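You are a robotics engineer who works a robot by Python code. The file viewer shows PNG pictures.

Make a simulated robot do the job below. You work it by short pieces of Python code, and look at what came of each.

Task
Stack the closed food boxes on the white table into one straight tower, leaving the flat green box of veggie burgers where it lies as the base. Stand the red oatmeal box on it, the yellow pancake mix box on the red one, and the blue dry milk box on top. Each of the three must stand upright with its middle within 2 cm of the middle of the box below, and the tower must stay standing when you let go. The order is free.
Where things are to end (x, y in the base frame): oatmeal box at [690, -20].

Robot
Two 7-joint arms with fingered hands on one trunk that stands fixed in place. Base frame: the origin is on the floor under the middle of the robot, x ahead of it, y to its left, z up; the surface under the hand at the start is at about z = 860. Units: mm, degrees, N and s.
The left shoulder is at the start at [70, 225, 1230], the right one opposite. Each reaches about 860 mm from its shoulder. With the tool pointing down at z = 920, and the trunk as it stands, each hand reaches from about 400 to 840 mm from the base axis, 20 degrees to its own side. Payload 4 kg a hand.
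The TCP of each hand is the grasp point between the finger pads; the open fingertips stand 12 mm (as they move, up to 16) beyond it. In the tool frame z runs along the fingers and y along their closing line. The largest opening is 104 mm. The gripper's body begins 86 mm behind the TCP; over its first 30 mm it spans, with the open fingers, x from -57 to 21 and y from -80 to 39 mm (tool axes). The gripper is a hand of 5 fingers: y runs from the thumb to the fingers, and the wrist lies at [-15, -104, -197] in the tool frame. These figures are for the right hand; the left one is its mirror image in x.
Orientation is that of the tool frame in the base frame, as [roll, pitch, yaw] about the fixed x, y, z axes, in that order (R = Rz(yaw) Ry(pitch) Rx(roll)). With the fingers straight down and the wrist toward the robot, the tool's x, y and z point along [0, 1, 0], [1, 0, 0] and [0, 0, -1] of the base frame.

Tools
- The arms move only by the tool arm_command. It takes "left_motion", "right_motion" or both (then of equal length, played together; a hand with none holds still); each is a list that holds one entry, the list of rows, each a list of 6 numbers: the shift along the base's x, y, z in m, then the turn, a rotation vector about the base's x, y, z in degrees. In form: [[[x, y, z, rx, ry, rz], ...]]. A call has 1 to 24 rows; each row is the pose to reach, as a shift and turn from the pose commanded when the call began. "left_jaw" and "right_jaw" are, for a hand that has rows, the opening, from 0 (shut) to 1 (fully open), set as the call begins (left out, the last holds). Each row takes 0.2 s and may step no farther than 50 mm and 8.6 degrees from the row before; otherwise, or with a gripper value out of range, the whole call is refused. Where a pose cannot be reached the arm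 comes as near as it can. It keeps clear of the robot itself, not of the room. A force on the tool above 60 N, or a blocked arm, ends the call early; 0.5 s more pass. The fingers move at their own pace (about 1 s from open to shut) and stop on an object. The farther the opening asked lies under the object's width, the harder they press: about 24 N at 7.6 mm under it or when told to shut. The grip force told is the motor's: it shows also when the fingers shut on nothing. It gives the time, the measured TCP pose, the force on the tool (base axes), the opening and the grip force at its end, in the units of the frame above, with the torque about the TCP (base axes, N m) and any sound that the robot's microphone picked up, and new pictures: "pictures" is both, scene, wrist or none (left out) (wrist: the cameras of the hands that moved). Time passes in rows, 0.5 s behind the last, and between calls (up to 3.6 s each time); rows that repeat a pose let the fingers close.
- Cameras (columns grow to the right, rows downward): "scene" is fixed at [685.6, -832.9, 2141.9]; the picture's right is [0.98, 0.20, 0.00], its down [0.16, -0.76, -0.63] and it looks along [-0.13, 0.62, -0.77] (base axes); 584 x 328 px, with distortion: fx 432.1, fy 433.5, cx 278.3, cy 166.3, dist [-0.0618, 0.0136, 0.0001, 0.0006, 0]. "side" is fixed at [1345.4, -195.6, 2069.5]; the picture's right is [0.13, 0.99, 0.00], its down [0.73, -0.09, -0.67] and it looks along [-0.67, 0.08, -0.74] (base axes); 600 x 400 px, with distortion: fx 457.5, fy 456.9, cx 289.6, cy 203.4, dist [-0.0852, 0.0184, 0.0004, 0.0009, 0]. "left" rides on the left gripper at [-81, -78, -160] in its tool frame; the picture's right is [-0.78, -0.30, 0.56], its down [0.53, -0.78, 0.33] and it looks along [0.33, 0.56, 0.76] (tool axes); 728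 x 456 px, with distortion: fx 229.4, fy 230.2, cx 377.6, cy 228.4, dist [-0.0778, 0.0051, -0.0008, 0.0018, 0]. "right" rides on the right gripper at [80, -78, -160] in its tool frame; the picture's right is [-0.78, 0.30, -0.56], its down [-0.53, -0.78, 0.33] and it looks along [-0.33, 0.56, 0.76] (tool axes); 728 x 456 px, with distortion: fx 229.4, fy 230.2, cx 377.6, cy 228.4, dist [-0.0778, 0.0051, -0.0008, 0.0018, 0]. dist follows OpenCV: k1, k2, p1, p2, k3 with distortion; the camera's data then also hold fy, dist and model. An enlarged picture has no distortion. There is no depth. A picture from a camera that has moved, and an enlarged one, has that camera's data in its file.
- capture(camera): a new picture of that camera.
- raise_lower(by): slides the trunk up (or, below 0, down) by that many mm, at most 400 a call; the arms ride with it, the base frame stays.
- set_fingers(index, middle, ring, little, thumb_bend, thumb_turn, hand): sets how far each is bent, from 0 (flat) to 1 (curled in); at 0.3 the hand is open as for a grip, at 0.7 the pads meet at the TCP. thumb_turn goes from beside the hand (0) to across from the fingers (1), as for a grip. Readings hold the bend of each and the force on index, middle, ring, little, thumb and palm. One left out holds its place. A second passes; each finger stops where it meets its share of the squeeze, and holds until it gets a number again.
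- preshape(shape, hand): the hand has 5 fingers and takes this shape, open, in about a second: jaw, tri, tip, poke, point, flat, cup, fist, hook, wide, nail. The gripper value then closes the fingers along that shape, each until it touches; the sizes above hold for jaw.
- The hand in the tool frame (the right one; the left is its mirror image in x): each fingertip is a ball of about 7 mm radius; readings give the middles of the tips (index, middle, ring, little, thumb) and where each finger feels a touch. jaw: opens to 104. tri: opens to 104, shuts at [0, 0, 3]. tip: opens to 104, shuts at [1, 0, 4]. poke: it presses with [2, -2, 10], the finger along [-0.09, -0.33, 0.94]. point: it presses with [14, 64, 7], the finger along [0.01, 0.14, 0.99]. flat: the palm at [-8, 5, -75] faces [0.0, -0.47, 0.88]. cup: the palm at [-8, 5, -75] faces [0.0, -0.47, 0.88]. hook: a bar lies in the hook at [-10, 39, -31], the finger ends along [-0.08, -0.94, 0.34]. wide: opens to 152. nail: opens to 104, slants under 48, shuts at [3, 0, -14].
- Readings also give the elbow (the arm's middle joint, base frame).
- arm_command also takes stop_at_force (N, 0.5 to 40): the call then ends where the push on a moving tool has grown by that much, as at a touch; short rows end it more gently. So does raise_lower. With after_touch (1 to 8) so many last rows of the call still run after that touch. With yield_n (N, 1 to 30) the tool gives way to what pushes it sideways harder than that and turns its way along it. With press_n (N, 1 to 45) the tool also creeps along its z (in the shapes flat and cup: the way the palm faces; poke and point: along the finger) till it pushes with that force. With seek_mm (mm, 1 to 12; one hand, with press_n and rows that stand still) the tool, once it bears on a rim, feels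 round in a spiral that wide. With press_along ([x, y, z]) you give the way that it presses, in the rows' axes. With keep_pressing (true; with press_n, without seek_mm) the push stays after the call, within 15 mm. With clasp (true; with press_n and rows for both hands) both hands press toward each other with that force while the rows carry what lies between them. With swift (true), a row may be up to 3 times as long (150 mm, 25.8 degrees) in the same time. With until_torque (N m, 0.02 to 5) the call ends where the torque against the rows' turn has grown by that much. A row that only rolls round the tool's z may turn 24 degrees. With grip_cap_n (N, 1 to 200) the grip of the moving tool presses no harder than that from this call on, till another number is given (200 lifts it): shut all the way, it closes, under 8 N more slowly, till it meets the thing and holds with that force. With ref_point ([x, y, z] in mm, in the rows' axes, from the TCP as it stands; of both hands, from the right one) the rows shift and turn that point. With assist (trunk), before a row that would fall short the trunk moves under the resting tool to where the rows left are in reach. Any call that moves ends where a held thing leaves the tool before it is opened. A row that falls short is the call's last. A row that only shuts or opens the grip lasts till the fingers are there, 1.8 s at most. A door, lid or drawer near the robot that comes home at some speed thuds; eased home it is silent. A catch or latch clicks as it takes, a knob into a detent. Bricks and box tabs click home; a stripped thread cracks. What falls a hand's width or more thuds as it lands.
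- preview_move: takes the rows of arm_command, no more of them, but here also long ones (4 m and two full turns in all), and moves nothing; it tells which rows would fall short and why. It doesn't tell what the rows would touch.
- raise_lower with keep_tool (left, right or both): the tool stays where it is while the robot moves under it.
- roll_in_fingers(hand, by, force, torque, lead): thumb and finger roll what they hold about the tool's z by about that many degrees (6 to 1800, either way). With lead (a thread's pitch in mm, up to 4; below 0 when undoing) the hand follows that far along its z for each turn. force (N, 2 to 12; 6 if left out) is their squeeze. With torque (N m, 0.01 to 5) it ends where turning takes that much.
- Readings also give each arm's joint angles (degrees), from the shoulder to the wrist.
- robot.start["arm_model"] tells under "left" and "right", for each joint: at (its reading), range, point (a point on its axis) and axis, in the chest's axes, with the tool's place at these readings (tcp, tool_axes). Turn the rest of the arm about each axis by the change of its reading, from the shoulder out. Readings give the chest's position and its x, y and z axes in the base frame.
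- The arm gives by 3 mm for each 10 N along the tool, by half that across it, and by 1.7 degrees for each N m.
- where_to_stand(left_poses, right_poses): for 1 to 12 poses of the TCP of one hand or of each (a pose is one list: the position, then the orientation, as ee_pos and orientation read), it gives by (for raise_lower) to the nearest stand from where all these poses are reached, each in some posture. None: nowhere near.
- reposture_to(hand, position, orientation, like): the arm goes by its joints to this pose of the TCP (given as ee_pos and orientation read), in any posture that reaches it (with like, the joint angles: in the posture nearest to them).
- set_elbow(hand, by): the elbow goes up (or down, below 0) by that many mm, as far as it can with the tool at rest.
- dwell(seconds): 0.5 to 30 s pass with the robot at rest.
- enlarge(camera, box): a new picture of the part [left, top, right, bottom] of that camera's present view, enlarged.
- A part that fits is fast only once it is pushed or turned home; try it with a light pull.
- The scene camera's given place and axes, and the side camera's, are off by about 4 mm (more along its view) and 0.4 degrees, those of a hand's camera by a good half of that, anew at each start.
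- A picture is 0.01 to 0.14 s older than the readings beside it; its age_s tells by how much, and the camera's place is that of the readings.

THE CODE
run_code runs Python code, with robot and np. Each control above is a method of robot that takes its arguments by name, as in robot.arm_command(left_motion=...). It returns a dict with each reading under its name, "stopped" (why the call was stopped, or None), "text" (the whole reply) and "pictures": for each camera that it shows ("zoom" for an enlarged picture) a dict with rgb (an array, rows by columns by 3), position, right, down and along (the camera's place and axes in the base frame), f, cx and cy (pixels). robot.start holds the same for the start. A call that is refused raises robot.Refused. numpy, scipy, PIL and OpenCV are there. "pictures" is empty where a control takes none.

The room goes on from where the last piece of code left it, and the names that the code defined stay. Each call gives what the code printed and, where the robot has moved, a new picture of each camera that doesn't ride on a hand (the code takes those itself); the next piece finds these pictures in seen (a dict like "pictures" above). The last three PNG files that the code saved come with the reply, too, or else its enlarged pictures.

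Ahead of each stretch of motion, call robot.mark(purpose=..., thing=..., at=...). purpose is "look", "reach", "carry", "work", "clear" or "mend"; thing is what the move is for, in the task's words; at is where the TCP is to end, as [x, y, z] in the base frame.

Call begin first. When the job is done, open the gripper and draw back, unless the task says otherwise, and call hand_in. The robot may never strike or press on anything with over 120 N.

Request:
begin()

```text
The code runs in /workdir/runs/start0.
time_s: 0.0
left_ee_pos: [494.9, 156.6, 1333.0]
left_orientation: [-180.0, 0.2, 90.0]
left_force: [-0.4, 0.5, -0.4]
left_ft_torque: [0.04, 0.03, 0.01]
left_opening: 103.4
left_grasp_force: 0.0
left_shape: jaw
left_bend: [0.3, 0.3, 0.3, 0.3, 0.3, 0.97]
left_finger forces: [0.0, 0.0, 0.0, 0.1, 0.1, 0.0]
left_fingertips: [[-5.7, 58.4, 3.0], [10.6, 59.2, 3.9], [28.1, 60.1, -0.2], [42.6, 57.1, -19.4], [-0.1, -59.0, 2.1]]
left_joint angles: [116.3, 38.4, -67.1, 100.1, -95.7, 107.3, -120.8]
left_elbow: [308.8, 416.9, 1356.8]
right_ee_pos: [515.1, -311.8, 1292.0]
right_orientation: [180.0, 0.0, 90.1]
right_force: [-0.4, 0.3, -0.5]
right_ft_torque: [-0.01, 0.01, 0.01]
right_opening: 103.4
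right_grasp_force: 0.0
right_shape: jaw
right_bend: [0.3, 0.3, 0.3, 0.3, 0.3, 0.97]
right_finger forces: [0.0, 0.0, 0.1, 0.1, 0.0, 0.0]
right_fingertips: [[7.1, 57.8, 3.6], [-11.5, 59.0, 3.7], [-27.8, 59.0, 0.1], [-42.5, 56.4, -19.2], [-0.3, -58.8, 2.4]]
right_joint angles: [97.2, 55.4, -49.1, 100.3, -104.1, 107.8, -143.3]
right_elbow: [269.5, -490.2, 1270.5]
trunk travel left (down, up): [-725.0, 215.0]
chest position: [1.3, -1.2, 1230.2]
chest axes: [[1.0, -0.0002, -0.0002], [0.0002, 1.0, 0.0001], [0.0002, -0.0001, 1.0]]
at 0 s; pictures: scene, side
```

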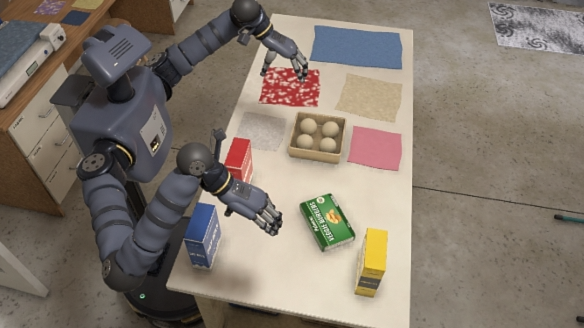

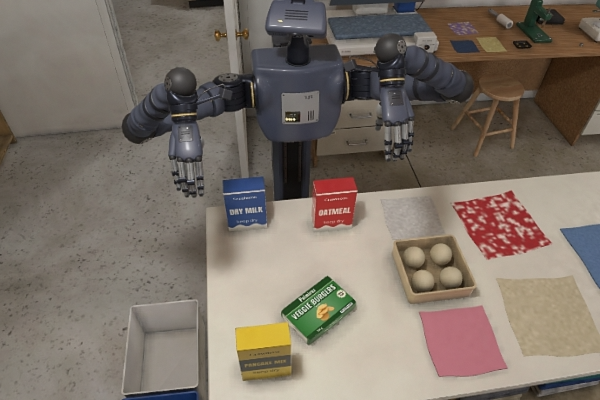

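```python
from PIL import Image
import cv2, json
print(robot.start.keys())
print(json.dumps(robot.start['arm_model'],default=str)[:3000])
P=robot.start['pictures']
for k,v in P.items(): print(k,{a:b for a,b in v.items() if a!='rgb'})
Z={}
def zoom(cam,box,name):
    r=robot.enlarge(camera=cam,box=box)
    z=r['pictures']['zoom']; Z[name]=z
    Image.fromarray(z['rgb']).save(name+'.png')
    print(name,z['rgb'].shape,{a:b for a,b in z.items() if a!='rgb'})
    return z
zoom('side',[210,165,370,245],'s_rb')
zoom('side',[220,260,380,390],'s_gy')
zoom('scene',[170,120,400,310],'c_all')
```

```text
dict_keys(['stopped', 'text', 'time_s', 'left_ee_pos', 'left_orientation', 'left_force', 'left_ft_torque', 'left_opening', 'left_grasp_force', 'left_shape', 'left_bend', 'left_finger forces', 'left_fingertips', 'left_joint angles', 'left_elbow', 'right_ee_pos', 'right_orientation', 'right_force', 'right_ft_torque', 'right_opening', 'right_grasp_force', 'right_shape', 'right_bend', 'right_finger forces', 'right_fingertips', 'right_joint angles', 'right_elbow', 'trunk travel left (down, up)', 'chest position', 'chest axes', 'pictures', 'arm_model'])
{"left": {"at": [116.28, 38.39, -67.1, 100.11, -95.68, 107.28, -120.76], "range": [[-66.0, 170.0], [-23.0, 147.0], [-147.0, 147.0], [2.0, 144.0], [-164.0, 164.0], [-115.0, 115.0], [-172.0, 172.0]], "point": [[69.8, 155.1, 0.1], [69.8, 225.1, 0.1], [139.3, 286.6, 34.4], [308.5, 415.6, 126.6], [344.5, 344.0, 188.4], [389.2, 171.1, 300.5], [422.3, 171.1, 256.6]], "axis": [[0.0, -1.0, 0.0001], [-0.4429, 0.0, 0.8966], [-0.7027, -0.6211, -0.3471], [0.6246, -0.305, -0.7189], [-0.212, 0.8198, -0.532], [0.6861, 0.5125, 0.5163], [-0.6015, 0.0005, 0.7989]], "slides": [false, false, false, false, false, false, false], "tcp": [493.6, 156.0, 103.2], "tool_axes":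 [[-0.0007, 1.0, -0.0012], [1.0, 0.0007, -0.0004], [-0.0004, -0.0012, -1.0]]}, "right": {"at": [97.25, 55.36, -49.07, 100.27, -104.07, 107.84, -143.27], "range": [[-66.0, 170.0], [-23.0, 147.0], [-147.0, 147.0], [2.0, 144.0], [-164.0, 164.0], [-115.0, 115.0], [-172.0, 172.0]], "point": [[69.8, -154.9, 0.1], [69.8, -224.9, 0.1], [125.6, -306.4, 7.2], [266.5, -487.9, 38.4], [321.6, -446.0, 112.2], [411.2, -326.0, 260.6], [444.3, -326.1, 216.7]], "axis": [[0.0, -1.0, 0.0001], [0.1263, -0.0001, -0.992], [0.5638, -0.8227, 0.0718], [-0.6302, -0.3724, 0.6813], [0.4247, 0.5693, 0.704], [-0.4773, 0.8015, -0.3602], [0.6021, -0.0002, -0.7984]], "slides": [false, false, false, false, false, false, false], "tcp": [515.7, -311.1, 63.4], "tool_axes": [[0.0002, 1.0, -0.0001], [1.0, -0.0002, 0.0004], [0.0004, -0.0001, -1.0]]}}
scene {'position': array([ 685.6, -832.9, 2141.9]), 'right': array([0.9792, 0.2029, 0.    ]), 'down': array([ 0.1572, -0.7586, -0.6323]), 'along': array([-0.1283,  0.6192, -0.7747]), 'f': 432.1, 'cx': 278.3, 'cy': 166.3, 'fy': 433.5, 'dist': array([-0.0618,  0.0136,  0.0001,  0.0006,  0.    ]), 'model': 'radial', 'age_s': 0.045}
right {'position': array([ 437.5, -231.4, 1452.7]), 'right': array([ 0.296 , -0.7758,  0.5572]), 'down': array([-0.777 , -0.5348, -0.332 ]), 'along': array([ 0.5556, -0.3347, -0.7611]), 'f': 229.4, 'cx': 377.6, 'cy': 228.4, 'fy': 230.2, 'dist': array([-0.0778,  0.0051, -0.0008,  0.0018,  0.    ]), 'model': 'radial', 'age_s': 0.032}
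left {'position': array([ 416.3,   75.1, 1492.3]), 'right': array([-0.2969, -0.7761, -0.5564]), 'down': array([-0.7772,  0.535 , -0.3315]), 'along': array([ 0.5549,  0.334 , -0.7619]), 'f': 229.4, 'cx': 377.6, 'cy': 228.4, 'fy': 230.2, 'dist': array([-0.0778,  0.0051, -0.0008,  0.0018,  0.    ]), 'model': 'radial', 'age_s': 0.033}
side {'position': array([1345.4, -195.6, 2069.5]), 'right': array([0.1258, 0.9921, 0.    ]), 'down': array([ 0.7322, -0.0929, -0.6747]), 'along': array([-0.6693,  0.0849, -0.7381]), 'f': 457.5, 'cx': 289.6, 'cy': 203.4, 'fy': 456.9, 'dist': array([-0.0852,  0.0184,  0.0004,  0.0009,  0.    ]), 'model': 'radial', 'age_s': 0.021}
s_rb (396, 600, 3) {'position': array([1345.4, -195.6, 2069.5]), 'right': array([0.1258, 0.9921, 0.    ]), 'down': array([ 0.7322, -0.0929, -0.6747]), 'along': array([-0.6693,  0.0849, -0.7381]), 'f': 1709.8, 'cx': 298.5, 'cy': 191.9, 'age_s': 0.021}
s_gy (396, 600, 3) {'position': array([1345.4, -195.6, 2069.5]), 'right': array([0.1258, 0.9921, 0.    ]), 'down': array([ 0.7322, -0.0929, -0.6747]), 'along': array([-0.6693,  0.0849, -0.7381]), 'f': 1358.5, 'cx': 268.6, 'cy': -168.5, 'age_s': 0.021}
c_all (327, 584, 3) {'position': array([ 685.6, -832.9, 2141.9]), 'right': array([0.9792, 0.2029, 0.    ]), 'down': array([ 0.1572, -0.7586, -0.6323]), 'along': array([-0.1283,  0.6192, -0.7747]), 'f': 739.5, 'cx': 280.3, 'cy': 79.3, 'age_s': 0.045}
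at 0 s; pictures: s_rb.png, s_gy.png, c_all.png
```

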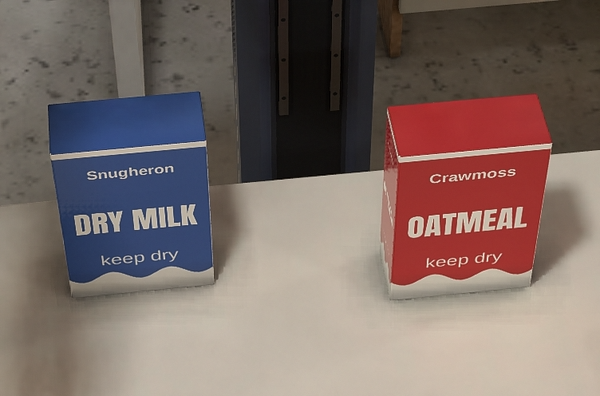

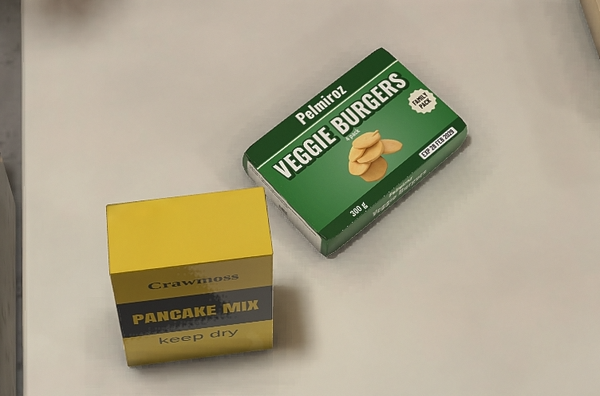

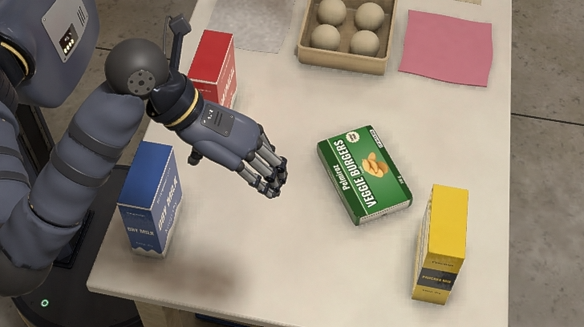

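```python
zoom('side',[195,168,295,235],'s_b')
zoom('side',[285,168,385,235],'s_r')
zoom('side',[215,316,315,384],'s_y')
```

```text
s_b (396, 600, 3) {'position': array([1345.4, -195.6, 2069.5]), 'right': array([0.1258, 0.9921, 0.    ]), 'down': array([ 0.7322, -0.0929, -0.6747]), 'along': array([-0.6693,  0.0849, -0.7381]), 'f': 2683.4, 'cx': 562.9, 'cy': 209.0, 'age_s': 0.021}
s_r (396, 600, 3) {'position': array([1345.4, -195.6, 2069.5]), 'right': array([0.1258, 0.9921, 0.    ]), 'down': array([ 0.7322, -0.0929, -0.6747]), 'along': array([-0.6693,  0.0849, -0.7381]), 'f': 2690.3, 'cx': 31.9, 'cy': 209.1, 'age_s': 0.021}
s_y (396, 600, 3) {'position': array([1345.4, -195.6, 2069.5]), 'right': array([0.1258, 0.9921, 0.    ]), 'down': array([ 0.7322, -0.0929, -0.6747]), 'along': array([-0.6693,  0.0849, -0.7381]), 'f': 2576.6, 'cx': 441.2, 'cy': -638.5, 'age_s': 0.021}
at 0 s; pictures: s_b.png, s_r.png, s_y.png
```

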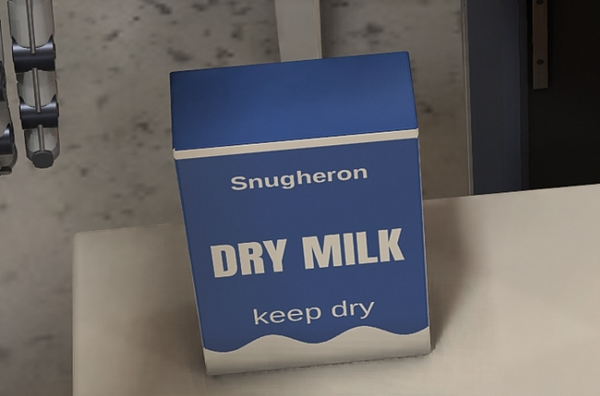

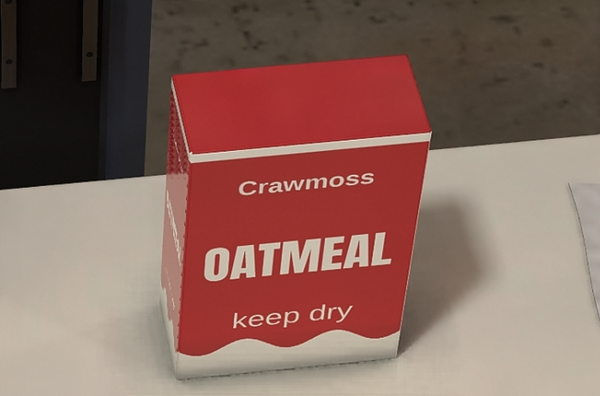

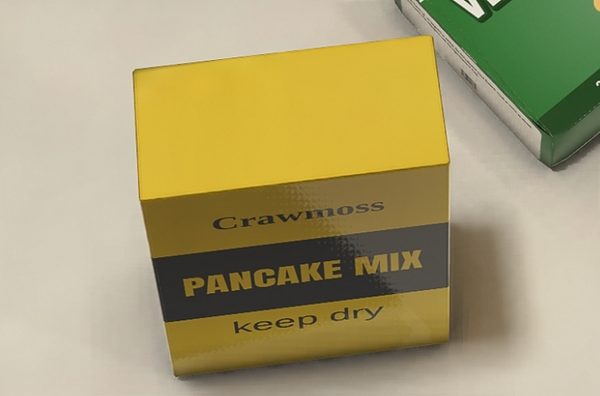

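```python
zoom('scene',[145,195,265,275],'c_b')
zoom('scene',[185,128,295,195],'c_r')
zoom('scene',[310,222,430,302],'c_y')
```

```text
c_b (327, 584, 3) {'position': array([ 685.6, -832.9, 2141.9]), 'right': array([0.9792, 0.2029, 0.    ]), 'down': array([ 0.1572, -0.7586, -0.6323]), 'along': array([-0.1283,  0.6192, -0.7747]), 'f': 1751.0, 'cx': 591.8, 'cy': -116.2, 'age_s': 0.045}
c_r (327, 584, 3) {'position': array([ 685.6, -832.9, 2141.9]), 'right': array([0.9792, 0.2029, 0.    ]), 'down': array([ 0.1572, -0.7586, -0.6323]), 'along': array([-0.1283,  0.6192, -0.7747]), 'f': 2109.0, 'cx': 479.8, 'cy': 186.9, 'age_s': 0.045}
c_y (327, 584, 3) {'position': array([ 685.6, -832.9, 2141.9]), 'right': array([0.9792, 0.2029, 0.    ]), 'down': array([ 0.1572, -0.7586, -0.6323]), 'along': array([-0.1283,  0.6192, -0.7747]), 'f': 1737.8, 'cx': -80.8, 'cy': -223.8, 'age_s': 0.045}
at 0 s; pictures: c_b.png, c_r.png, c_y.png
```

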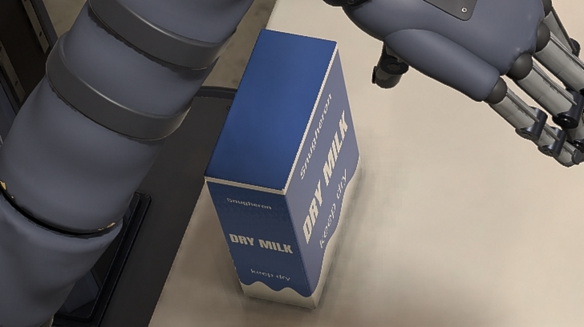

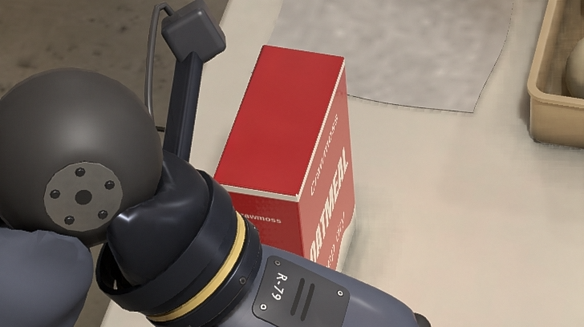

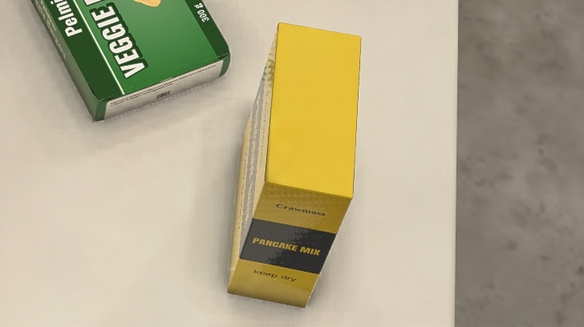

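```python
zoom('scene',[270,186,390,256],'c_g')
zoom('side',[265,272,375,348],'s_g')
Image.fromarray(P['right']['rgb']).save('r0.png')
```

```text
c_g (327, 584, 3) {'position': array([ 685.6, -832.9, 2141.9]), 'right': array([0.9792, 0.2029, 0.    ]), 'down': array([ 0.1572, -0.7586, -0.6323]), 'along': array([-0.1283,  0.6192, -0.7747]), 'f': 2008.9, 'cx': 50.0, 'cy': -91.2, 'age_s': 0.045}
s_g (396, 600, 3) {'position': array([1345.4, -195.6, 2069.5]), 'right': array([0.1258, 0.9921, 0.    ]), 'down': array([ 0.7322, -0.0929, -0.6747]), 'along': array([-0.6693,  0.0849, -0.7381]), 'f': 2335.5, 'cx': 143.0, 'cy': -351.6, 'age_s': 0.021}
at 0 s; pictures: c_g.png, s_g.png, r0.png
```

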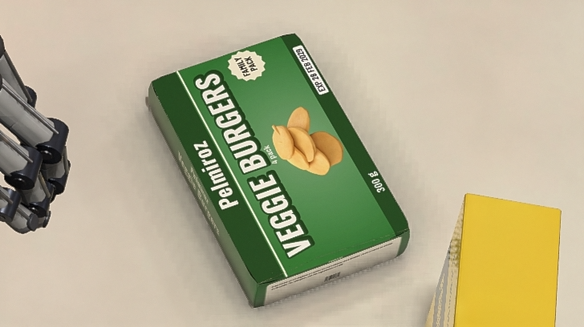

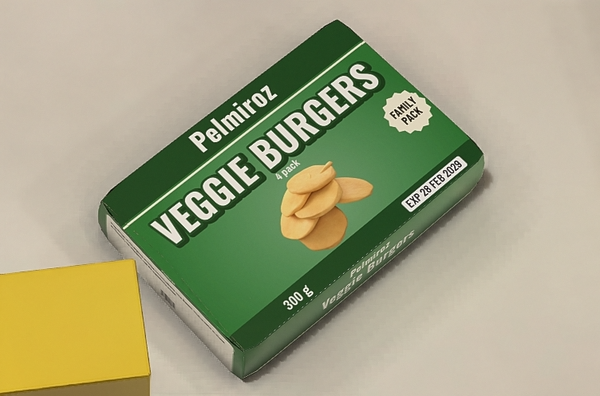

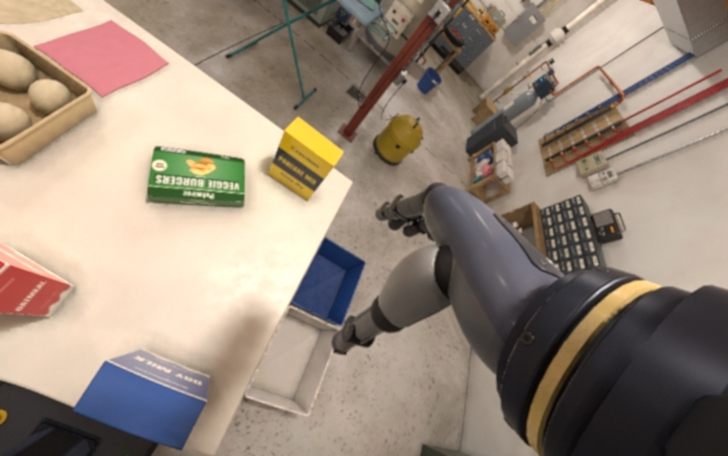

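```python
from scipy.optimize import least_squares
from scipy.spatial.transform import Rotation as Rot
def ray(c,uv):
    u,v=uv
    if 'dist' in c and c.get('dist') is not None:
        K=np.array([[c['f'],0,c['cx']],[0,c.get('fy',c['f']),c['cy']],[0,0,1]])
        x,y=cv2.undistortPointsIter(np.array([[[u,v]]],float),K,np.array(c['dist'],float),None,None,(3,100,1e-9))[0,0]
    else:
        x=(u-c['cx'])/c['f']; y=(v-c['cy'])/c['f']
    d=np.array(c['along'])+x*np.array(c['right'])+y*np.array(c['down'])
    return np.array(c['position'],float),d/np.linalg.norm(d)
def proj(c,p):
    d=np.array(p,float)-np.array(c['position'])
    x=d@c['right']/(d@c['along']); y=d@c['down']/(d@c['along'])
    if 'dist' in c and c.get('dist') is not None:
        k1,k2,p1,p2,k3=c['dist']; r2=x*x+y*y; s=1+k1*r2+k2*r2*r2+k3*r2**3
        x,y=x*s+2*p1*x*y+p2*(r2+2*x*x), y*s+p1*(r2+2*y*y)+2*p2*x*y
    return np.array([c['cx']+c['f']*x,c['cy']+c.get('fy',c['f'])*y])
def onz(c,uv,z):
    o,d=ray(c,uv); return o+d*(z-o[2])/d[2]
def tri(*obs):
    A=np.zeros((3,3));b=np.zeros(3);R=[]
    for c,uv in obs:
        o,d=ray(c,uv);M=np.eye(3)-np.outer(d,d);A+=M;b+=M@o;R.append((M,o))
    p=np.linalg.solve(A,b)
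    return p.round(1),[round(float(np.linalg.norm(M@(p-o))),1) for M,o in R]
# corners: key (sx,sy,top)
obs={
'b':[('s_b',(-1,-1,1),(170,72)),('s_b',(-1,1,1),(408,51)),('s_b',(1,1,1),(418,129)),('s_b',(1,-1,1),(173.5,151)),('s_b',(1,-1,0),(207,376)),('s_b',(1,1,0),(431,353)),
     ('c_b',(-1,-1,1),(205,177)),('c_b',(-1,1,1),(263,29)),('c_b',(1,1,1),(337,42)),('c_b',(1,-1,1),(285,191)),('c_b',(1,-1,0),(314,309)),('c_b',(-1,-1,0),(244,296))],
'r':[('s_r',(-1,-1,1),(172,75)),('s_r',(-1,1,1),(406,54)),('s_r',(1,1,1),(431,132)),('s_r',(1,-1,1),(190,154)),('s_r',(1,-1,0),(176,379)),('s_r',(1,1,0),(397,357)),
     ('c_r',(-1,-1,1),(214,183)),('c_r',(-1,1,1),(263,45)),('c_r',(1,1,1),(345,57)),('c_r',(1,-1,1),(299,196))],
'y':[('s_y',(-1,-1,1),(133,69)),('s_y',(-1,1,1),(432,35)),('s_y',(1,1,1),(450,163)),('s_y',(1,-1,1),(140,199)),('s_y',(1,-1,0),(175,377)),('s_y',(1,1,0),(448,342)),
     ('c_y',(-1,-1,1),(265,182)),('c_y',(-1,1,1),(278,22)),('c_y',(1,1,1),(361,36)),('c_y',(1,-1,1),(353,197)),('c_y',(1,-1,0),(305,308)),('c_y',(-1,-1,0),(228,292))],
'g':[('s_g',(-1,-1,1),(99,201)),('s_g',(-1,1,1),(337,17)),('s_g',(1,1,1),(486,154)),('s_g',(1,-1,1),(243,351)),('s_g',(1,-1,0),(243,381)),
     ('c_g',(-1,-1,1),(257,286)),('c_g',(-1,1,1),(149,82)),('c_g',(1,1,1),(295,32)),('c_g',(1,-1,1),(411,230)),('c_g',(-1,-1,0),(253,309)),('c_g',(1,-1,0),(404,254))]}
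for k,o in obs.items():
    print(k)
    for key in sorted(set(a[1] for a in o)):
        l=[(Z[a[0]],a[2]) for a in o if a[1]==key]
        if len(l)>1: print(key,tri(*l))
        else: print(key,'z860',onz(l[0][0],l[0][1],860).round(1))
def corner(q,key,z0):
    x,y,yaw,t,w,h=q; c,s=np.cos(np.radians(yaw)),np.sin(np.radians(yaw))
    a,b=key[0]*t/2,key[1]*w/2
    return np.array([x+c*a-s*b,y+s*a+c*b,z0+key[2]*h])
B={}
for k,o in obs.items():
    f=lambda q:np.concatenate([(proj(Z[a[0]],corner(q[:6],a[1],q[6]))-a[2])/Z[a[0]]['f']*1400 for a in o])
    r=least_squares(f,[600,-200,0,50,120,170,860]);B[k]=r.x;print(k,r.x.round(1),np.abs(r.fun).max().round(1))
```

```text
b
(-1, -1, 0) z860 [ 288.9 -277.3  860. ]
(-1, -1, 1) (array([ 289.6, -276.3, 1045.4]), [0.5, 0.5])
(-1, 1, 1) (array([ 289.6, -146.7, 1045.6]), [0.6, 0.6])
(1, -1, 0) (array([ 346.6, -276.1,  855.1]), [1.9, 1.9])
(1, -1, 1) (array([ 349.1, -275.9, 1045.6]), [0.8, 0.8])
(1, 1, 0) z860 [ 351.6 -146.9  860. ]
(1, 1, 1) (array([ 347.8, -146.3, 1044.3]), [1.0, 1.0])
r
(-1, -1, 1) (array([ 328.8,    9.9, 1045.7]), [0.4, 0.4])
(-1, 1, 1) (array([ 327.1,  139.6, 1044.5]), [0.8, 0.8])
(1, -1, 0) z860 [390.6   9.2 860. ]
(1, -1, 1) (array([ 387.9,   10.1, 1045.9]), [0.8, 0.8])
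(1, 1, 0) z860 [390.6 139.  860. ]
(1, 1, 1) (array([ 387.1,  139.7, 1044.9]), [0.8, 0.8])
y
(-1, -1, 0) z860 [ 808.6 -260.   860. ]
(-1, -1, 1) (array([ 808.9, -260.6, 1046.1]), [1.0, 1.0])
(-1, 1, 1) (array([ 808.3, -130.8, 1044.6]), [1.2, 1.2])
(1, -1, 0) (array([ 868.6, -260.2,  856.2]), [1.3, 1.3])
(1, -1, 1) (array([ 868.2, -260.2, 1047.2]), [1.1, 1.1])
(1, 1, 0) z860 [ 870.8 -132.2  860. ]
(1, 1, 1) (array([ 868. , -130.7, 1045.4]), [1.0, 1.0])
g
(-1, -1, 0) z860 [ 688.4 -137.5  860. ]
(-1, -1, 1) (array([ 689.4, -136.6,  889.8]), [1.3, 1.3])
(-1, 1, 1) (array([585.6,  18.2, 889.2]), [0.7, 0.7])
(1, -1, 0) (array([789.8, -69.5, 855.5]), [0.7, 0.7])
(1, -1, 1) (array([789.8, -70.8, 892. ]), [0.6, 0.6])
(1, 1, 1) (array([687.3,  86.2, 889.1]), [1.0, 1.0])
b [ 3.185e+02 -2.113e+02 -1.000e-01  5.920e+01  1.295e+02  1.881e+02
  8.568e+02] 1.9
r [3.577e+02 7.470e+01 2.000e-01 5.940e+01 1.293e+02 1.891e+02 8.562e+02] 0.9
y [ 838.6 -195.7   -0.    59.6  128.9  189.6  856.3] 1.7
g [688.  -25.8  33.5 121.2 186.   33.2 856.6] 1.6
at 0 s; pictures: none, as the robot has not moved
```

```python
def draw(c,name,boxes=None,scale=2):
    im=cv2.resize(c['rgb'],None,fx=scale,fy=scale,interpolation=cv2.INTER_CUBIC).copy()
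    for k,q in (boxes or B).items():
        for sx in(-1,1):
            for sy in(-1,1):
                for t in (0,1):
                    p=proj(c,corner(q[:6],(sx,sy,t),q[6])); p=(p+.5)*scale-.5
                    if np.all(np.abs(p)<5000): cv2.circle(im,(int(round(p[0])),int(round(p[1]))),2,(255,0,255) if t else (0,255,255),-1)
    Image.fromarray(im).save(name+'.png')
draw(P['left'],'l0'); draw(P['right'],'r0')
def Rtool(yaw=0,tilt=0,roll=0):
    R0=np.array([[0,1,0],[1,0,0],[0,0,-1.]]).T
    return Rot.from_euler('z',yaw,degrees=True).as_matrix()@Rot.from_euler('y',-tilt,degrees=True).as_matrix()@Rot.from_euler('x',roll,degrees=True).as_matrix()@R0
def rpy(R): return Rot.from_matrix(R).as_euler('xyz',degrees=True).round(2).tolist()
print(Rtool(0,15).round(2))
def wts(hand,poses):
    r=robot.where_to_stand(**{hand+'_poses':[list(map(float,p))+rpy(R) for p,R in poses]}); return r['text']
for hand in('right','left'):
    print(hand,'red',wts(hand,[((358,75,1015),Rtool(0)),((358,75,1090),Rtool(0)),((690,-20,1050),Rtool(33.5))]))
for t in (0,5,10,15,20):
    print('yellow',t,wts('right',[((839,-196,1015),Rtool(0,t)),((839,-196,1075),Rtool(0,t)),((690,-20,1270),Rtool(33.5,t))]))
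print('blue',wts('right',[((318,-211,1015),Rtool(0)),((318,-211,1075),Rtool(0)),((690,-20,1490),Rtool(33.5))]))
```

```text
[[ 0.    0.97  0.26]
 [ 1.    0.    0.  ]
 [ 0.    0.26 -0.97]]
right red by: 0.0
left red by: None
yellow 0 by: None
yellow 5 by: None
yellow 10 by: None
yellow 15 by: None
yellow 20 by: 0.0
blue by: None
at 0 s; pictures: scene, side, l0.png, r0.png
```

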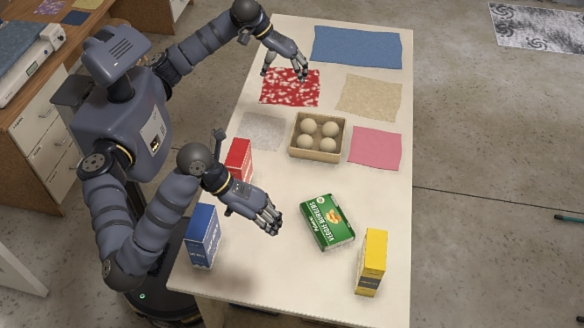

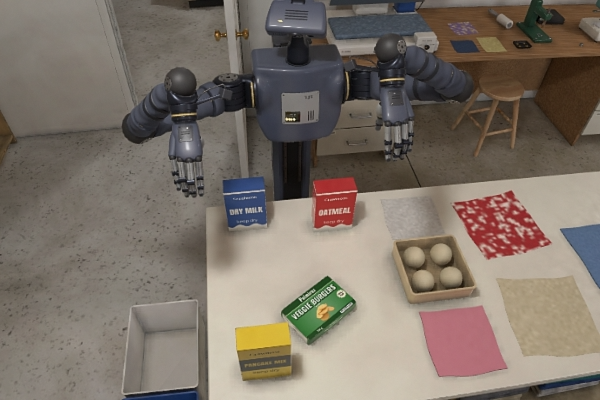

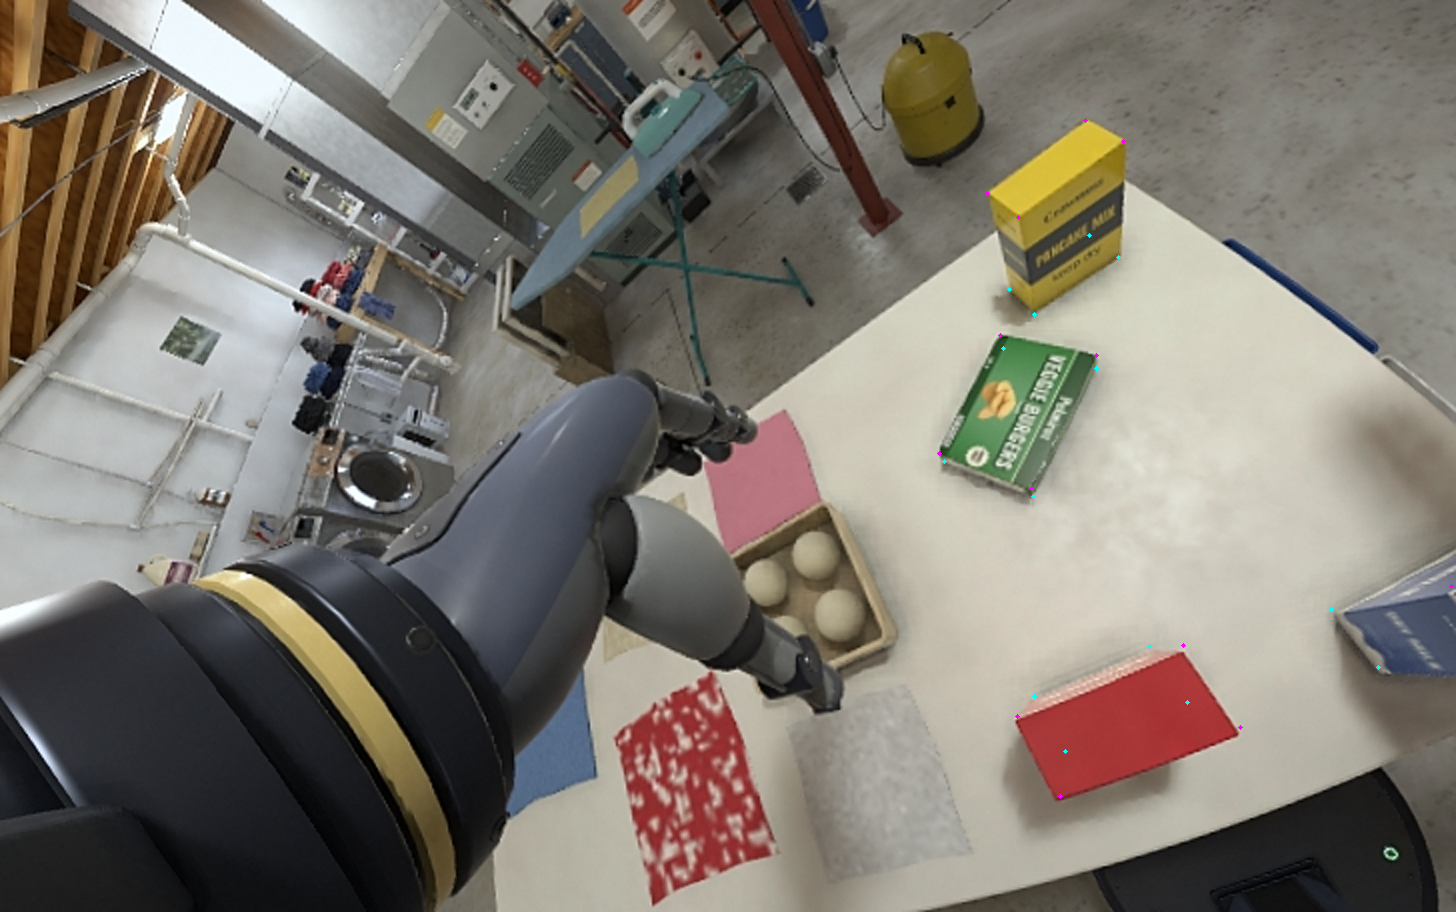

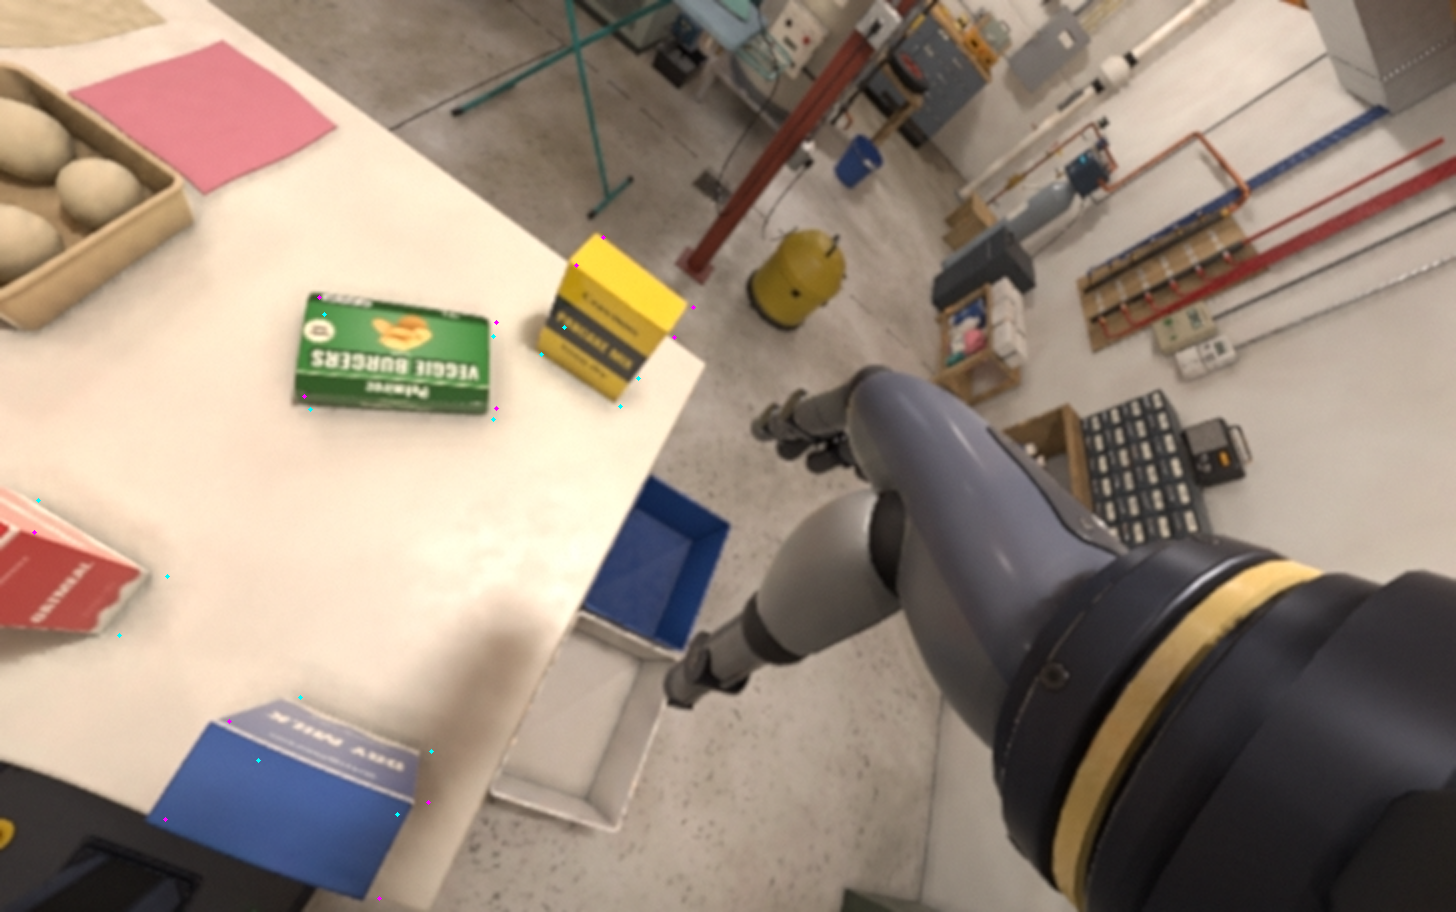

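```python
zoom('right',[135,105,355,225],'r_gy')
zoom('right',[50,335,230,456],'r_b')
zoom('right',[0,225,130,335],'r_r')
```

```text
r_gy (453, 728, 3) {'position': array([ 437.5, -231.4, 1452.7]), 'right': array([ 0.296 , -0.7758,  0.5572]), 'down': array([-0.777 , -0.5348, -0.332 ]), 'along': array([ 0.5556, -0.3347, -0.7611]), 'f': 648.5, 'cx': 791.8, 'cy': 431.0, 'age_s': 0.032}
r_b (453, 728, 3) {'position': array([ 437.5, -231.4, 1452.7]), 'right': array([ 0.296 , -0.7758,  0.5572]), 'down': array([-0.777 , -0.5348, -0.332 ]), 'along': array([ 0.5556, -0.3347, -0.7611]), 'f': 493.0, 'cx': 1035.8, 'cy': -242.0, 'age_s': 0.032}
r_r (453, 728, 3) {'position': array([ 437.5, -231.4, 1452.7]), 'right': array([ 0.296 , -0.7758,  0.5572]), 'down': array([-0.777 , -0.5348, -0.332 ]), 'along': array([ 0.5556, -0.3347, -0.7611]), 'f': 647.9, 'cx': 1513.9, 'cy': 17.9, 'age_s': 0.032}
at 0 s; pictures: r_gy.png, r_b.png, r_r.png
```

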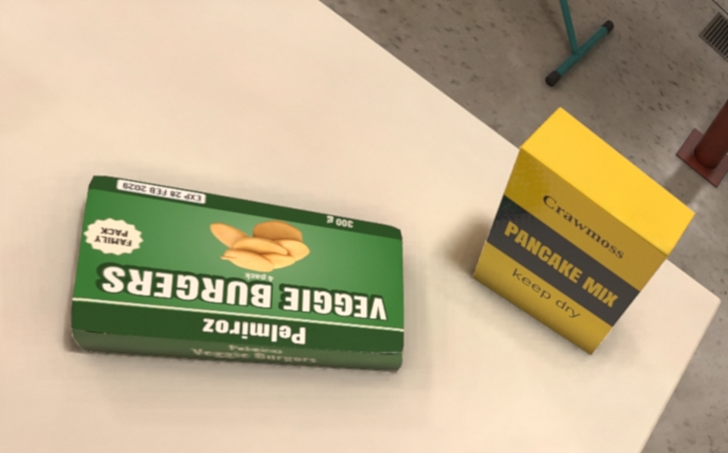

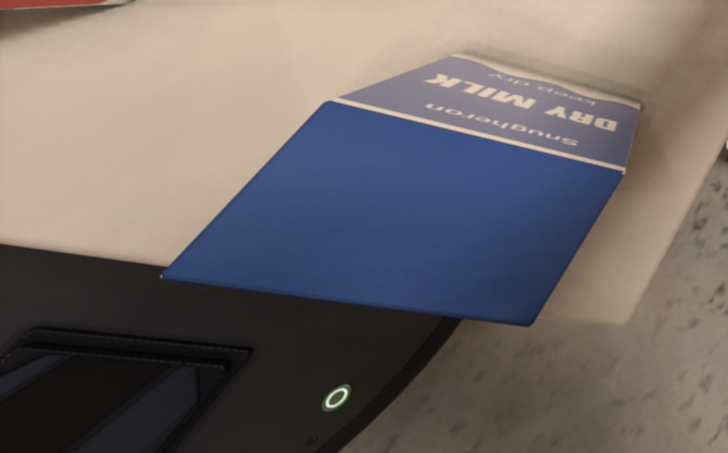

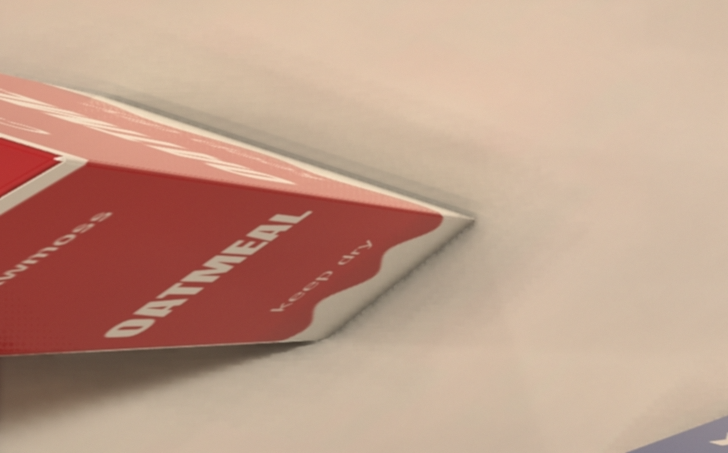

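```python
zoom('left',[440,155,590,255],'l_g')
zoom('left',[450,55,610,165],'l_y')
zoom('left',[490,310,640,410],'l_r')
```

```text
l_g (453, 728, 3) {'position': array([ 416.3,   75.1, 1492.3]), 'right': array([-0.2969, -0.7761, -0.5564]), 'down': array([-0.7772,  0.535 , -0.3315]), 'along': array([ 0.5549,  0.334 , -0.7619]), 'f': 966.4, 'cx': -251.7, 'cy': 332.5, 'age_s': 0.033}
l_y (453, 728, 3) {'position': array([ 416.3,   75.1, 1492.3]), 'right': array([-0.2969, -0.7761, -0.5564]), 'down': array([-0.7772,  0.535 , -0.3315]), 'along': array([ 0.5549,  0.334 , -0.7619]), 'f': 765.9, 'cx': -206.1, 'cy': 666.6, 'age_s': 0.033}
l_r (453, 728, 3) {'position': array([ 416.3,   75.1, 1492.3]), 'right': array([-0.2969, -0.7761, -0.5564]), 'down': array([-0.7772,  0.535 , -0.3315]), 'along': array([ 0.5549,  0.334 , -0.7619]), 'f': 761.8, 'cx': -354.4, 'cy': -278.4, 'age_s': 0.033}
at 0 s; pictures: l_g.png, l_y.png, l_r.png
```

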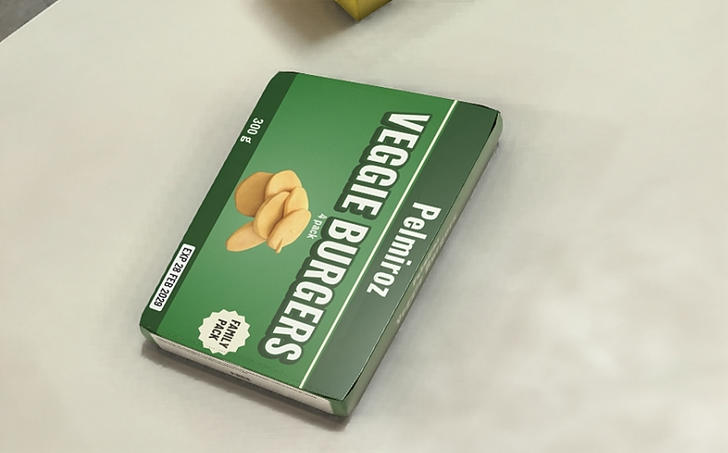

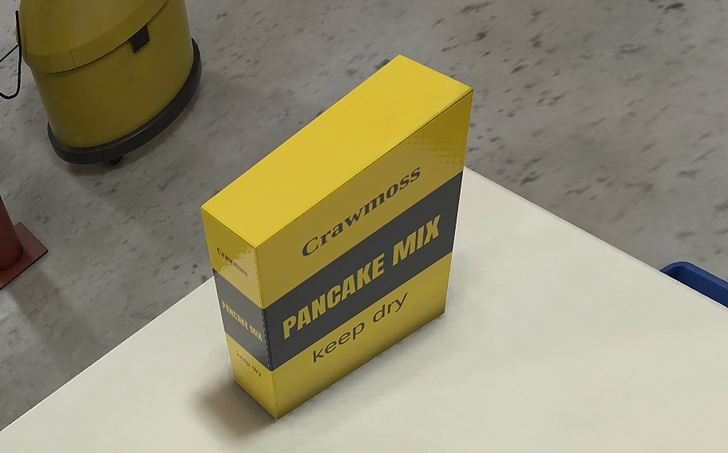

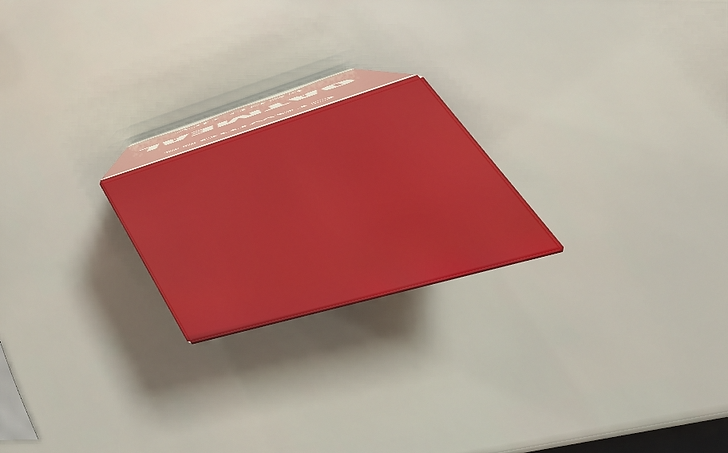

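```python
obs['y']+=[('r_gy',(1,1,1),(560,107)),('r_gy',(1,-1,1),(695,214)),('r_gy',(-1,-1,1),(668,256)),('r_gy',(-1,1,1),(519,148)),('r_gy',(-1,1,0),(473,276)),('r_gy',(-1,-1,0),(592,354)),
 ('l_y',(1,1,1),(200,207)),('l_y',(-1,1,1),(255,248)),('l_y',(1,-1,1),(400,53)),('l_y',(-1,-1,1),(474,89)),('l_y',(-1,1,0),(277,420)),('l_y',(-1,-1,0),(444,313))]
obs['b']+=[('r_b',(1,1,1),(328,100)),('r_b',(1,-1,1),(624,173)),('r_b',(-1,-1,1),(532,327)),('r_b',(-1,1,1),(159,277)),('r_b',(1,1,0),(457,54)),('r_b',(1,-1,0),(641,102))]
obs['r']+=[('r_r',(1,-1,0),(476,218)),('r_r',(-1,-1,0),(318,342)),('r_r',(1,-1,1),(64,157)),
 ('l_r',(1,1,1),(99,181)),('l_r',(1,-1,1),(422,76)),('l_r',(-1,-1,1),(564,250)),('l_r',(-1,1,1),(190,344))]
obs['g']+=[('r_gy',(1,1,1),(94,174)),('r_gy',(1,-1,1),(402,227)),('r_gy',(-1,-1,1),(405,354)),('r_gy',(-1,1,1),(69,329)),
 ('l_g',(1,-1,1),(279,68)),('l_g',(-1,-1,1),(501,109)),('l_g',(-1,1,1),(342,404)),('l_g',(1,1,1),(136,324))]
cams='scrl'
def adj(c,e):
    c=dict(c); R=Rot.from_rotvec(np.radians(e[3:])).as_matrix()
    c['position']=np.array(c['position'])+e[:3]
    for k in('right','down','along'): c[k]=R@np.array(c[k])
    return c
def unpack(x):
    E={c:x[6*i:6*i+6] for i,c in enumerate(cams)}; y=x[24:]
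    z0,t,w,h=y[:4]; Q={}
    for i,k in enumerate('ryb'): Q[k]=np.array([*y[4+3*i:7+3*i],t,w,h,z0])
    Q['g']=np.array([*y[13:19],z0]); return E,Q
def res(x,fixed=False):
    E,Q=unpack(x); r=[]
    for k,o in obs.items():
        for n,key,uv in o:
            c=adj(Z[n],E[n[0]]); r+=list((proj(c,corner(Q[k][:6],key,Q[k][6]))-uv)/(3. if k=='g' else 1.5))
    for c in cams:
        s=1 if c in 'sc' else .6
        r+=list(E[c][:3]/(3.5*s))+list(E[c][3:]/(.3*s))
    return np.array(r)
x0=np.r_[np.zeros(24),857,60,130,190,358,75,0,839,-196,0,318,-211,0,688,-26,33.5,121,186,33]
r=least_squares(res,x0); E,Q=unpack(r.x)
for k in E: print(k,E[k].round(2))
for k in Q: print(k,Q[k].round(1))
print(np.sqrt(np.mean(r.fun**2)), np.sqrt(np.diag(np.linalg.inv(r.jac.T@r.jac)))[24:].round(1))
AM=robot.start['arm_model']
def fk(hand,q,tz=0):
    m=AM[hand]; R=np.eye(3); t=np.zeros(3); pts=[]
    for i in range(7):
        a=np.array(m['axis'][i]); a=a/np.linalg.norm(a); p=np.array(m['point'][i])
        pts.append(R@p+t)
        Ri=Rot.from_rotvec(a*np.radians(q[i]-m['at'][i])).as_matrix()
        t=t+R@(p-Ri@p); R=R@Ri
    off=np.array([1.3,-1.2,1230.2+tz])
    return R@np.array(m['tcp'])+t+off, R@np.array(m['tool_axes']).T, np.array(pts)+off
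print(fk('right',AM['right']['at']))
def ik_all(hand,p,R,tz=0,n=14,seed=0):
    rg=np.array(AM[hand]['range']); rs=np.random.RandomState(seed); best=None
    for i in range(n):
        q0=np.array(AM[hand]['at']) if i==0 else rg[:,0]+(rg[:,1]-rg[:,0])*(.15+.7*rs.rand(7))
        def f(q):
            a,b,_=fk(hand,q,tz); m=np.minimum(q-rg[:,0],rg[:,1]-q)
            return np.r_[a-p,Rot.from_matrix(b@R.T).as_rotvec()*300,np.maximum(0,25-m)*.02]
        s=least_squares(f,q0,bounds=(rg[:,0],rg[:,1]),max_nfev=60)
        if best is None or s.cost<best.cost-1e-3: best=s
        if best.cost<1e-4: break
    q=best.x; return round(float(np.linalg.norm(best.fun[:6])),1),q.round(0),fk(hand,q,tz)[2][3].round(0)
for nm,p,R,tz in [('red',(358,75,1015),Rtool(0),0),('blue0',(318,-211,1015),Rtool(0),0),('blue100',(318,-211,1015),Rtool(0),100),('blue215',(318,-211,1015),Rtool(0),215),('top215',(690,-20,1450),Rtool(33.5),215),('top100',(690,-20,1450),Rtool(33.5),100),('y12',(839,-196,1015),Rtool(0,12),0),('y15',(839,-196,1015),Rtool(0,15),0),('y20',(839,-196,1015),Rtool(0,20),0)]:
    print(nm,ik_all('right',np.array(p,float),R,tz,n=4))
```

```text
s [-0.34  1.56 -2.04  0.02  0.23 -0.14]
c [-2.09 -0.24  0.92  0.15  0.05 -0.15]
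r [-0.62 -1.91 -0.29 -0.26 -0.25 -0.06]
l [ 1.49  1.43  0.69 -0.06 -0.01  0.22]
r [ 3.564e+02  7.840e+01 -3.000e-01  5.940e+01  1.291e+02  1.869e+02
  8.620e+02]
y [ 8.365e+02 -1.931e+02 -1.000e-01  5.940e+01  1.291e+02  1.869e+02
  8.620e+02]
b [ 3.170e+02 -2.075e+02 -1.000e-01  5.940e+01  1.291e+02  1.869e+02
  8.620e+02]
g [686.9 -23.4  33.3 120.7 185.8  33.4 862. ]
0.5581339327854942 [2.7 0.3 0.4 0.8 1.7 1.7 0.2 1.6 1.5 0.2 1.7 1.5 0.2 1.6 1.6 0.3 1.  1.
 1.1]
(array([ 517. , -312.3, 1293.6]), array([[ 2.e-04,  1.e+00,  4.e-04],
       [ 1.e+00, -2.e-04, -1.e-04],
       [-1.e-04,  4.e-04, -1.e+00]]), array([[  71.1, -156.1, 1230.3],
       [  71.1, -226.1, 1230.3],
       [ 126.9, -307.6, 1237.4],
       [ 267.8, -489.1, 1268.6],
       [ 322.9, -447.2, 1342.4],
       [ 412.5, -327.2, 1490.8],
       [ 445.6, -327.3, 1446.9]]))
red (0.0, array([ 106.,   -1., -104.,  123., -114.,   91.,  -53.]), array([ 389., -199., 1319.]))
blue0 (77.5, array([ 76.,  67., -76., 144.,  60., -87.,  75.]), array([ 213., -523., 1199.]))
blue100 (48.8, array([ 48.,  68., -84., 144.,  20., -77.,  83.]), array([ 179., -524., 1237.]))
blue215 (0.0, array([-25.,  39., -23., 137.,  -4., -68.,  46.]), array([ -22., -428., 1201.]))
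top215 (0.0, array([100.,  10., -67.,  52.,  77., -80.,   8.]), array([ 392., -265., 1513.]))
top100 (0.0, array([120.,  -6., -89.,  12., 107., -83., -11.]), array([ 352., -170., 1495.]))
y12 (0.0, array([ 73.,   6., -29.,  32.,  21., -52.,  12.]), array([ 390., -253., 1148.]))
y15 (0.0, array([  85.,   17.,  -91.,   38., -118.,   38., -145.]), array([ 392., -303., 1204.]))
y20 (0.0, array([  84.,   20.,  -92.,   45., -129.,   35., -134.]), array([ 386., -323., 1199.]))
at 0 s; pictures: none, as the robot has not moved
```

```python
np.set_printoptions(suppress=True,linewidth=150)
state=dict(robot.start)
CMD={'right':(np.array(state['right_ee_pos'],float),Rot.from_euler('xyz',state['right_orientation'],degrees=True).as_matrix())}
def rows_of(poses,hand='right'):
    p0,R0=CMD[hand]
    return [[*((np.array(p,float)-p0)/1000).tolist(),*np.degrees(Rot.from_matrix(R@R0.T).as_rotvec()).tolist()] for p,R in poses]
def prev(poses,hand='right'):
    try:
        r=robot.preview_move(**{hand+'_motion':[rows_of(poses,hand)]}); return r['text']
    except robot.Refused as e: return 'REFUSED '+str(e)
red=[((400,-20,1160),Rtool(0)),((356,78,1090),Rtool(0)),((356,78,1014),Rtool(0)),((356,78,1075),Rtool(0)),((688,-22,1075),Rtool(33.3)),((688,-22,1047),Rtool(33.3)),((688,-22,1130),Rtool(33.3))]
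print('red',prev(red))
for t in (6,8,10,12,14,16):
    print('yel',t,prev([((688,-22,1130),Rtool(33.3)),((815,-193,1100),Rtool(0,t+6)),((836.5,-193,1014),Rtool(0,t))]))
for t in (10,12,14,16):
    print('yelplace',t,prev([((815,-193,1100),Rtool(0,t+6)),((700,-180,1250),Rtool(10,t)),((688,-22,1260),Rtool(33.3,t)),((688,-22,1320),Rtool(33.3,t))]))
```

```text
red every row is in reach
right fingertips at the last pose, as now bent (base frame): [[734.0, 15.0, 1128.0], [744.0, 2.0, 1127.0], [754.0, -12.0, 1131.0], [760.0, -26.0, 1150.0], [639.0, -54.0, 1129.0]]
yel 6 every row is in reach
right fingertips at the last pose, as now bent (base frame): [[895.0, -186.0, 1018.0], [896.0, -203.0, 1017.0], [896.0, -220.0, 1021.0], [892.0, -235.0, 1040.0], [779.0, -192.0, 1007.0]]
yel 8 every row is in reach
right fingertips at the last pose, as now bent (base frame): [[895.0, -186.0, 1020.0], [896.0, -203.0, 1019.0], [896.0, -220.0, 1023.0], [891.0, -235.0, 1042.0], [779.0, -192.0, 1005.0]]
yel 10 every row is in reach
right fingertips at the last pose, as now bent (base frame): [[895.0, -186.0, 1022.0], [896.0, -203.0, 1022.0], [895.0, -220.0, 1025.0], [890.0, -235.0, 1044.0], [780.0, -192.0, 1003.0]]
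yel 12 every row is in reach
right fingertips at the last pose, as now bent (base frame): [[895.0, -186.0, 1024.0], [896.0, -203.0, 1024.0], [895.0, -220.0, 1027.0], [889.0, -235.0, 1046.0], [780.0, -192.0, 1001.0]]
yel 14 every row is in reach
right fingertips at the last pose, as now bent (base frame): [[894.0, -186.0, 1026.0], [896.0, -203.0, 1026.0], [895.0, -220.0, 1029.0], [888.0, -235.0, 1047.0], [781.0, -192.0, 999.0]]
yel 16 every row is in reach
right fingertips at the last pose, as now bent (base frame): [[894.0, -186.0, 1028.0], [895.0, -203.0, 1028.0], [894.0, -220.0, 1031.0], [887.0, -235.0, 1049.0], [781.0, -192.0, 997.0]]
yelplace 10 every row is in reach
right fingertips at the last pose, as now bent (base frame): [[734.0, 15.0, 1328.0], [744.0, 2.0, 1328.0], [753.0, -13.0, 1331.0], [757.0, -28.0, 1350.0], [641.0, -53.0, 1309.0]]
yelplace 12 every row is in reach
right fingertips at the last pose, as now bent (base frame): [[734.0, 15.0, 1330.0], [744.0, 1.0, 1330.0], [752.0, -13.0, 1333.0], [756.0, -29.0, 1352.0], [641.0, -53.0, 1307.0]]
yelplace 14 every row is in reach
right fingertips at the last pose, as now bent (base frame): [[733.0, 15.0, 1332.0], [744.0, 1.0, 1332.0], [752.0, -13.0, 1335.0], [755.0, -30.0, 1353.0], [641.0, -52.0, 1305.0]]
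yelplace 16 every row is in reach
right fingertips at the last pose, as now bent (base frame): [[733.0, 15.0, 1334.0], [743.0, 1.0, 1334.0], [752.0, -14.0, 1337.0], [754.0, -30.0, 1355.0], [642.0, -52.0, 1303.0]]
at 0 s; pictures: scene, side
```

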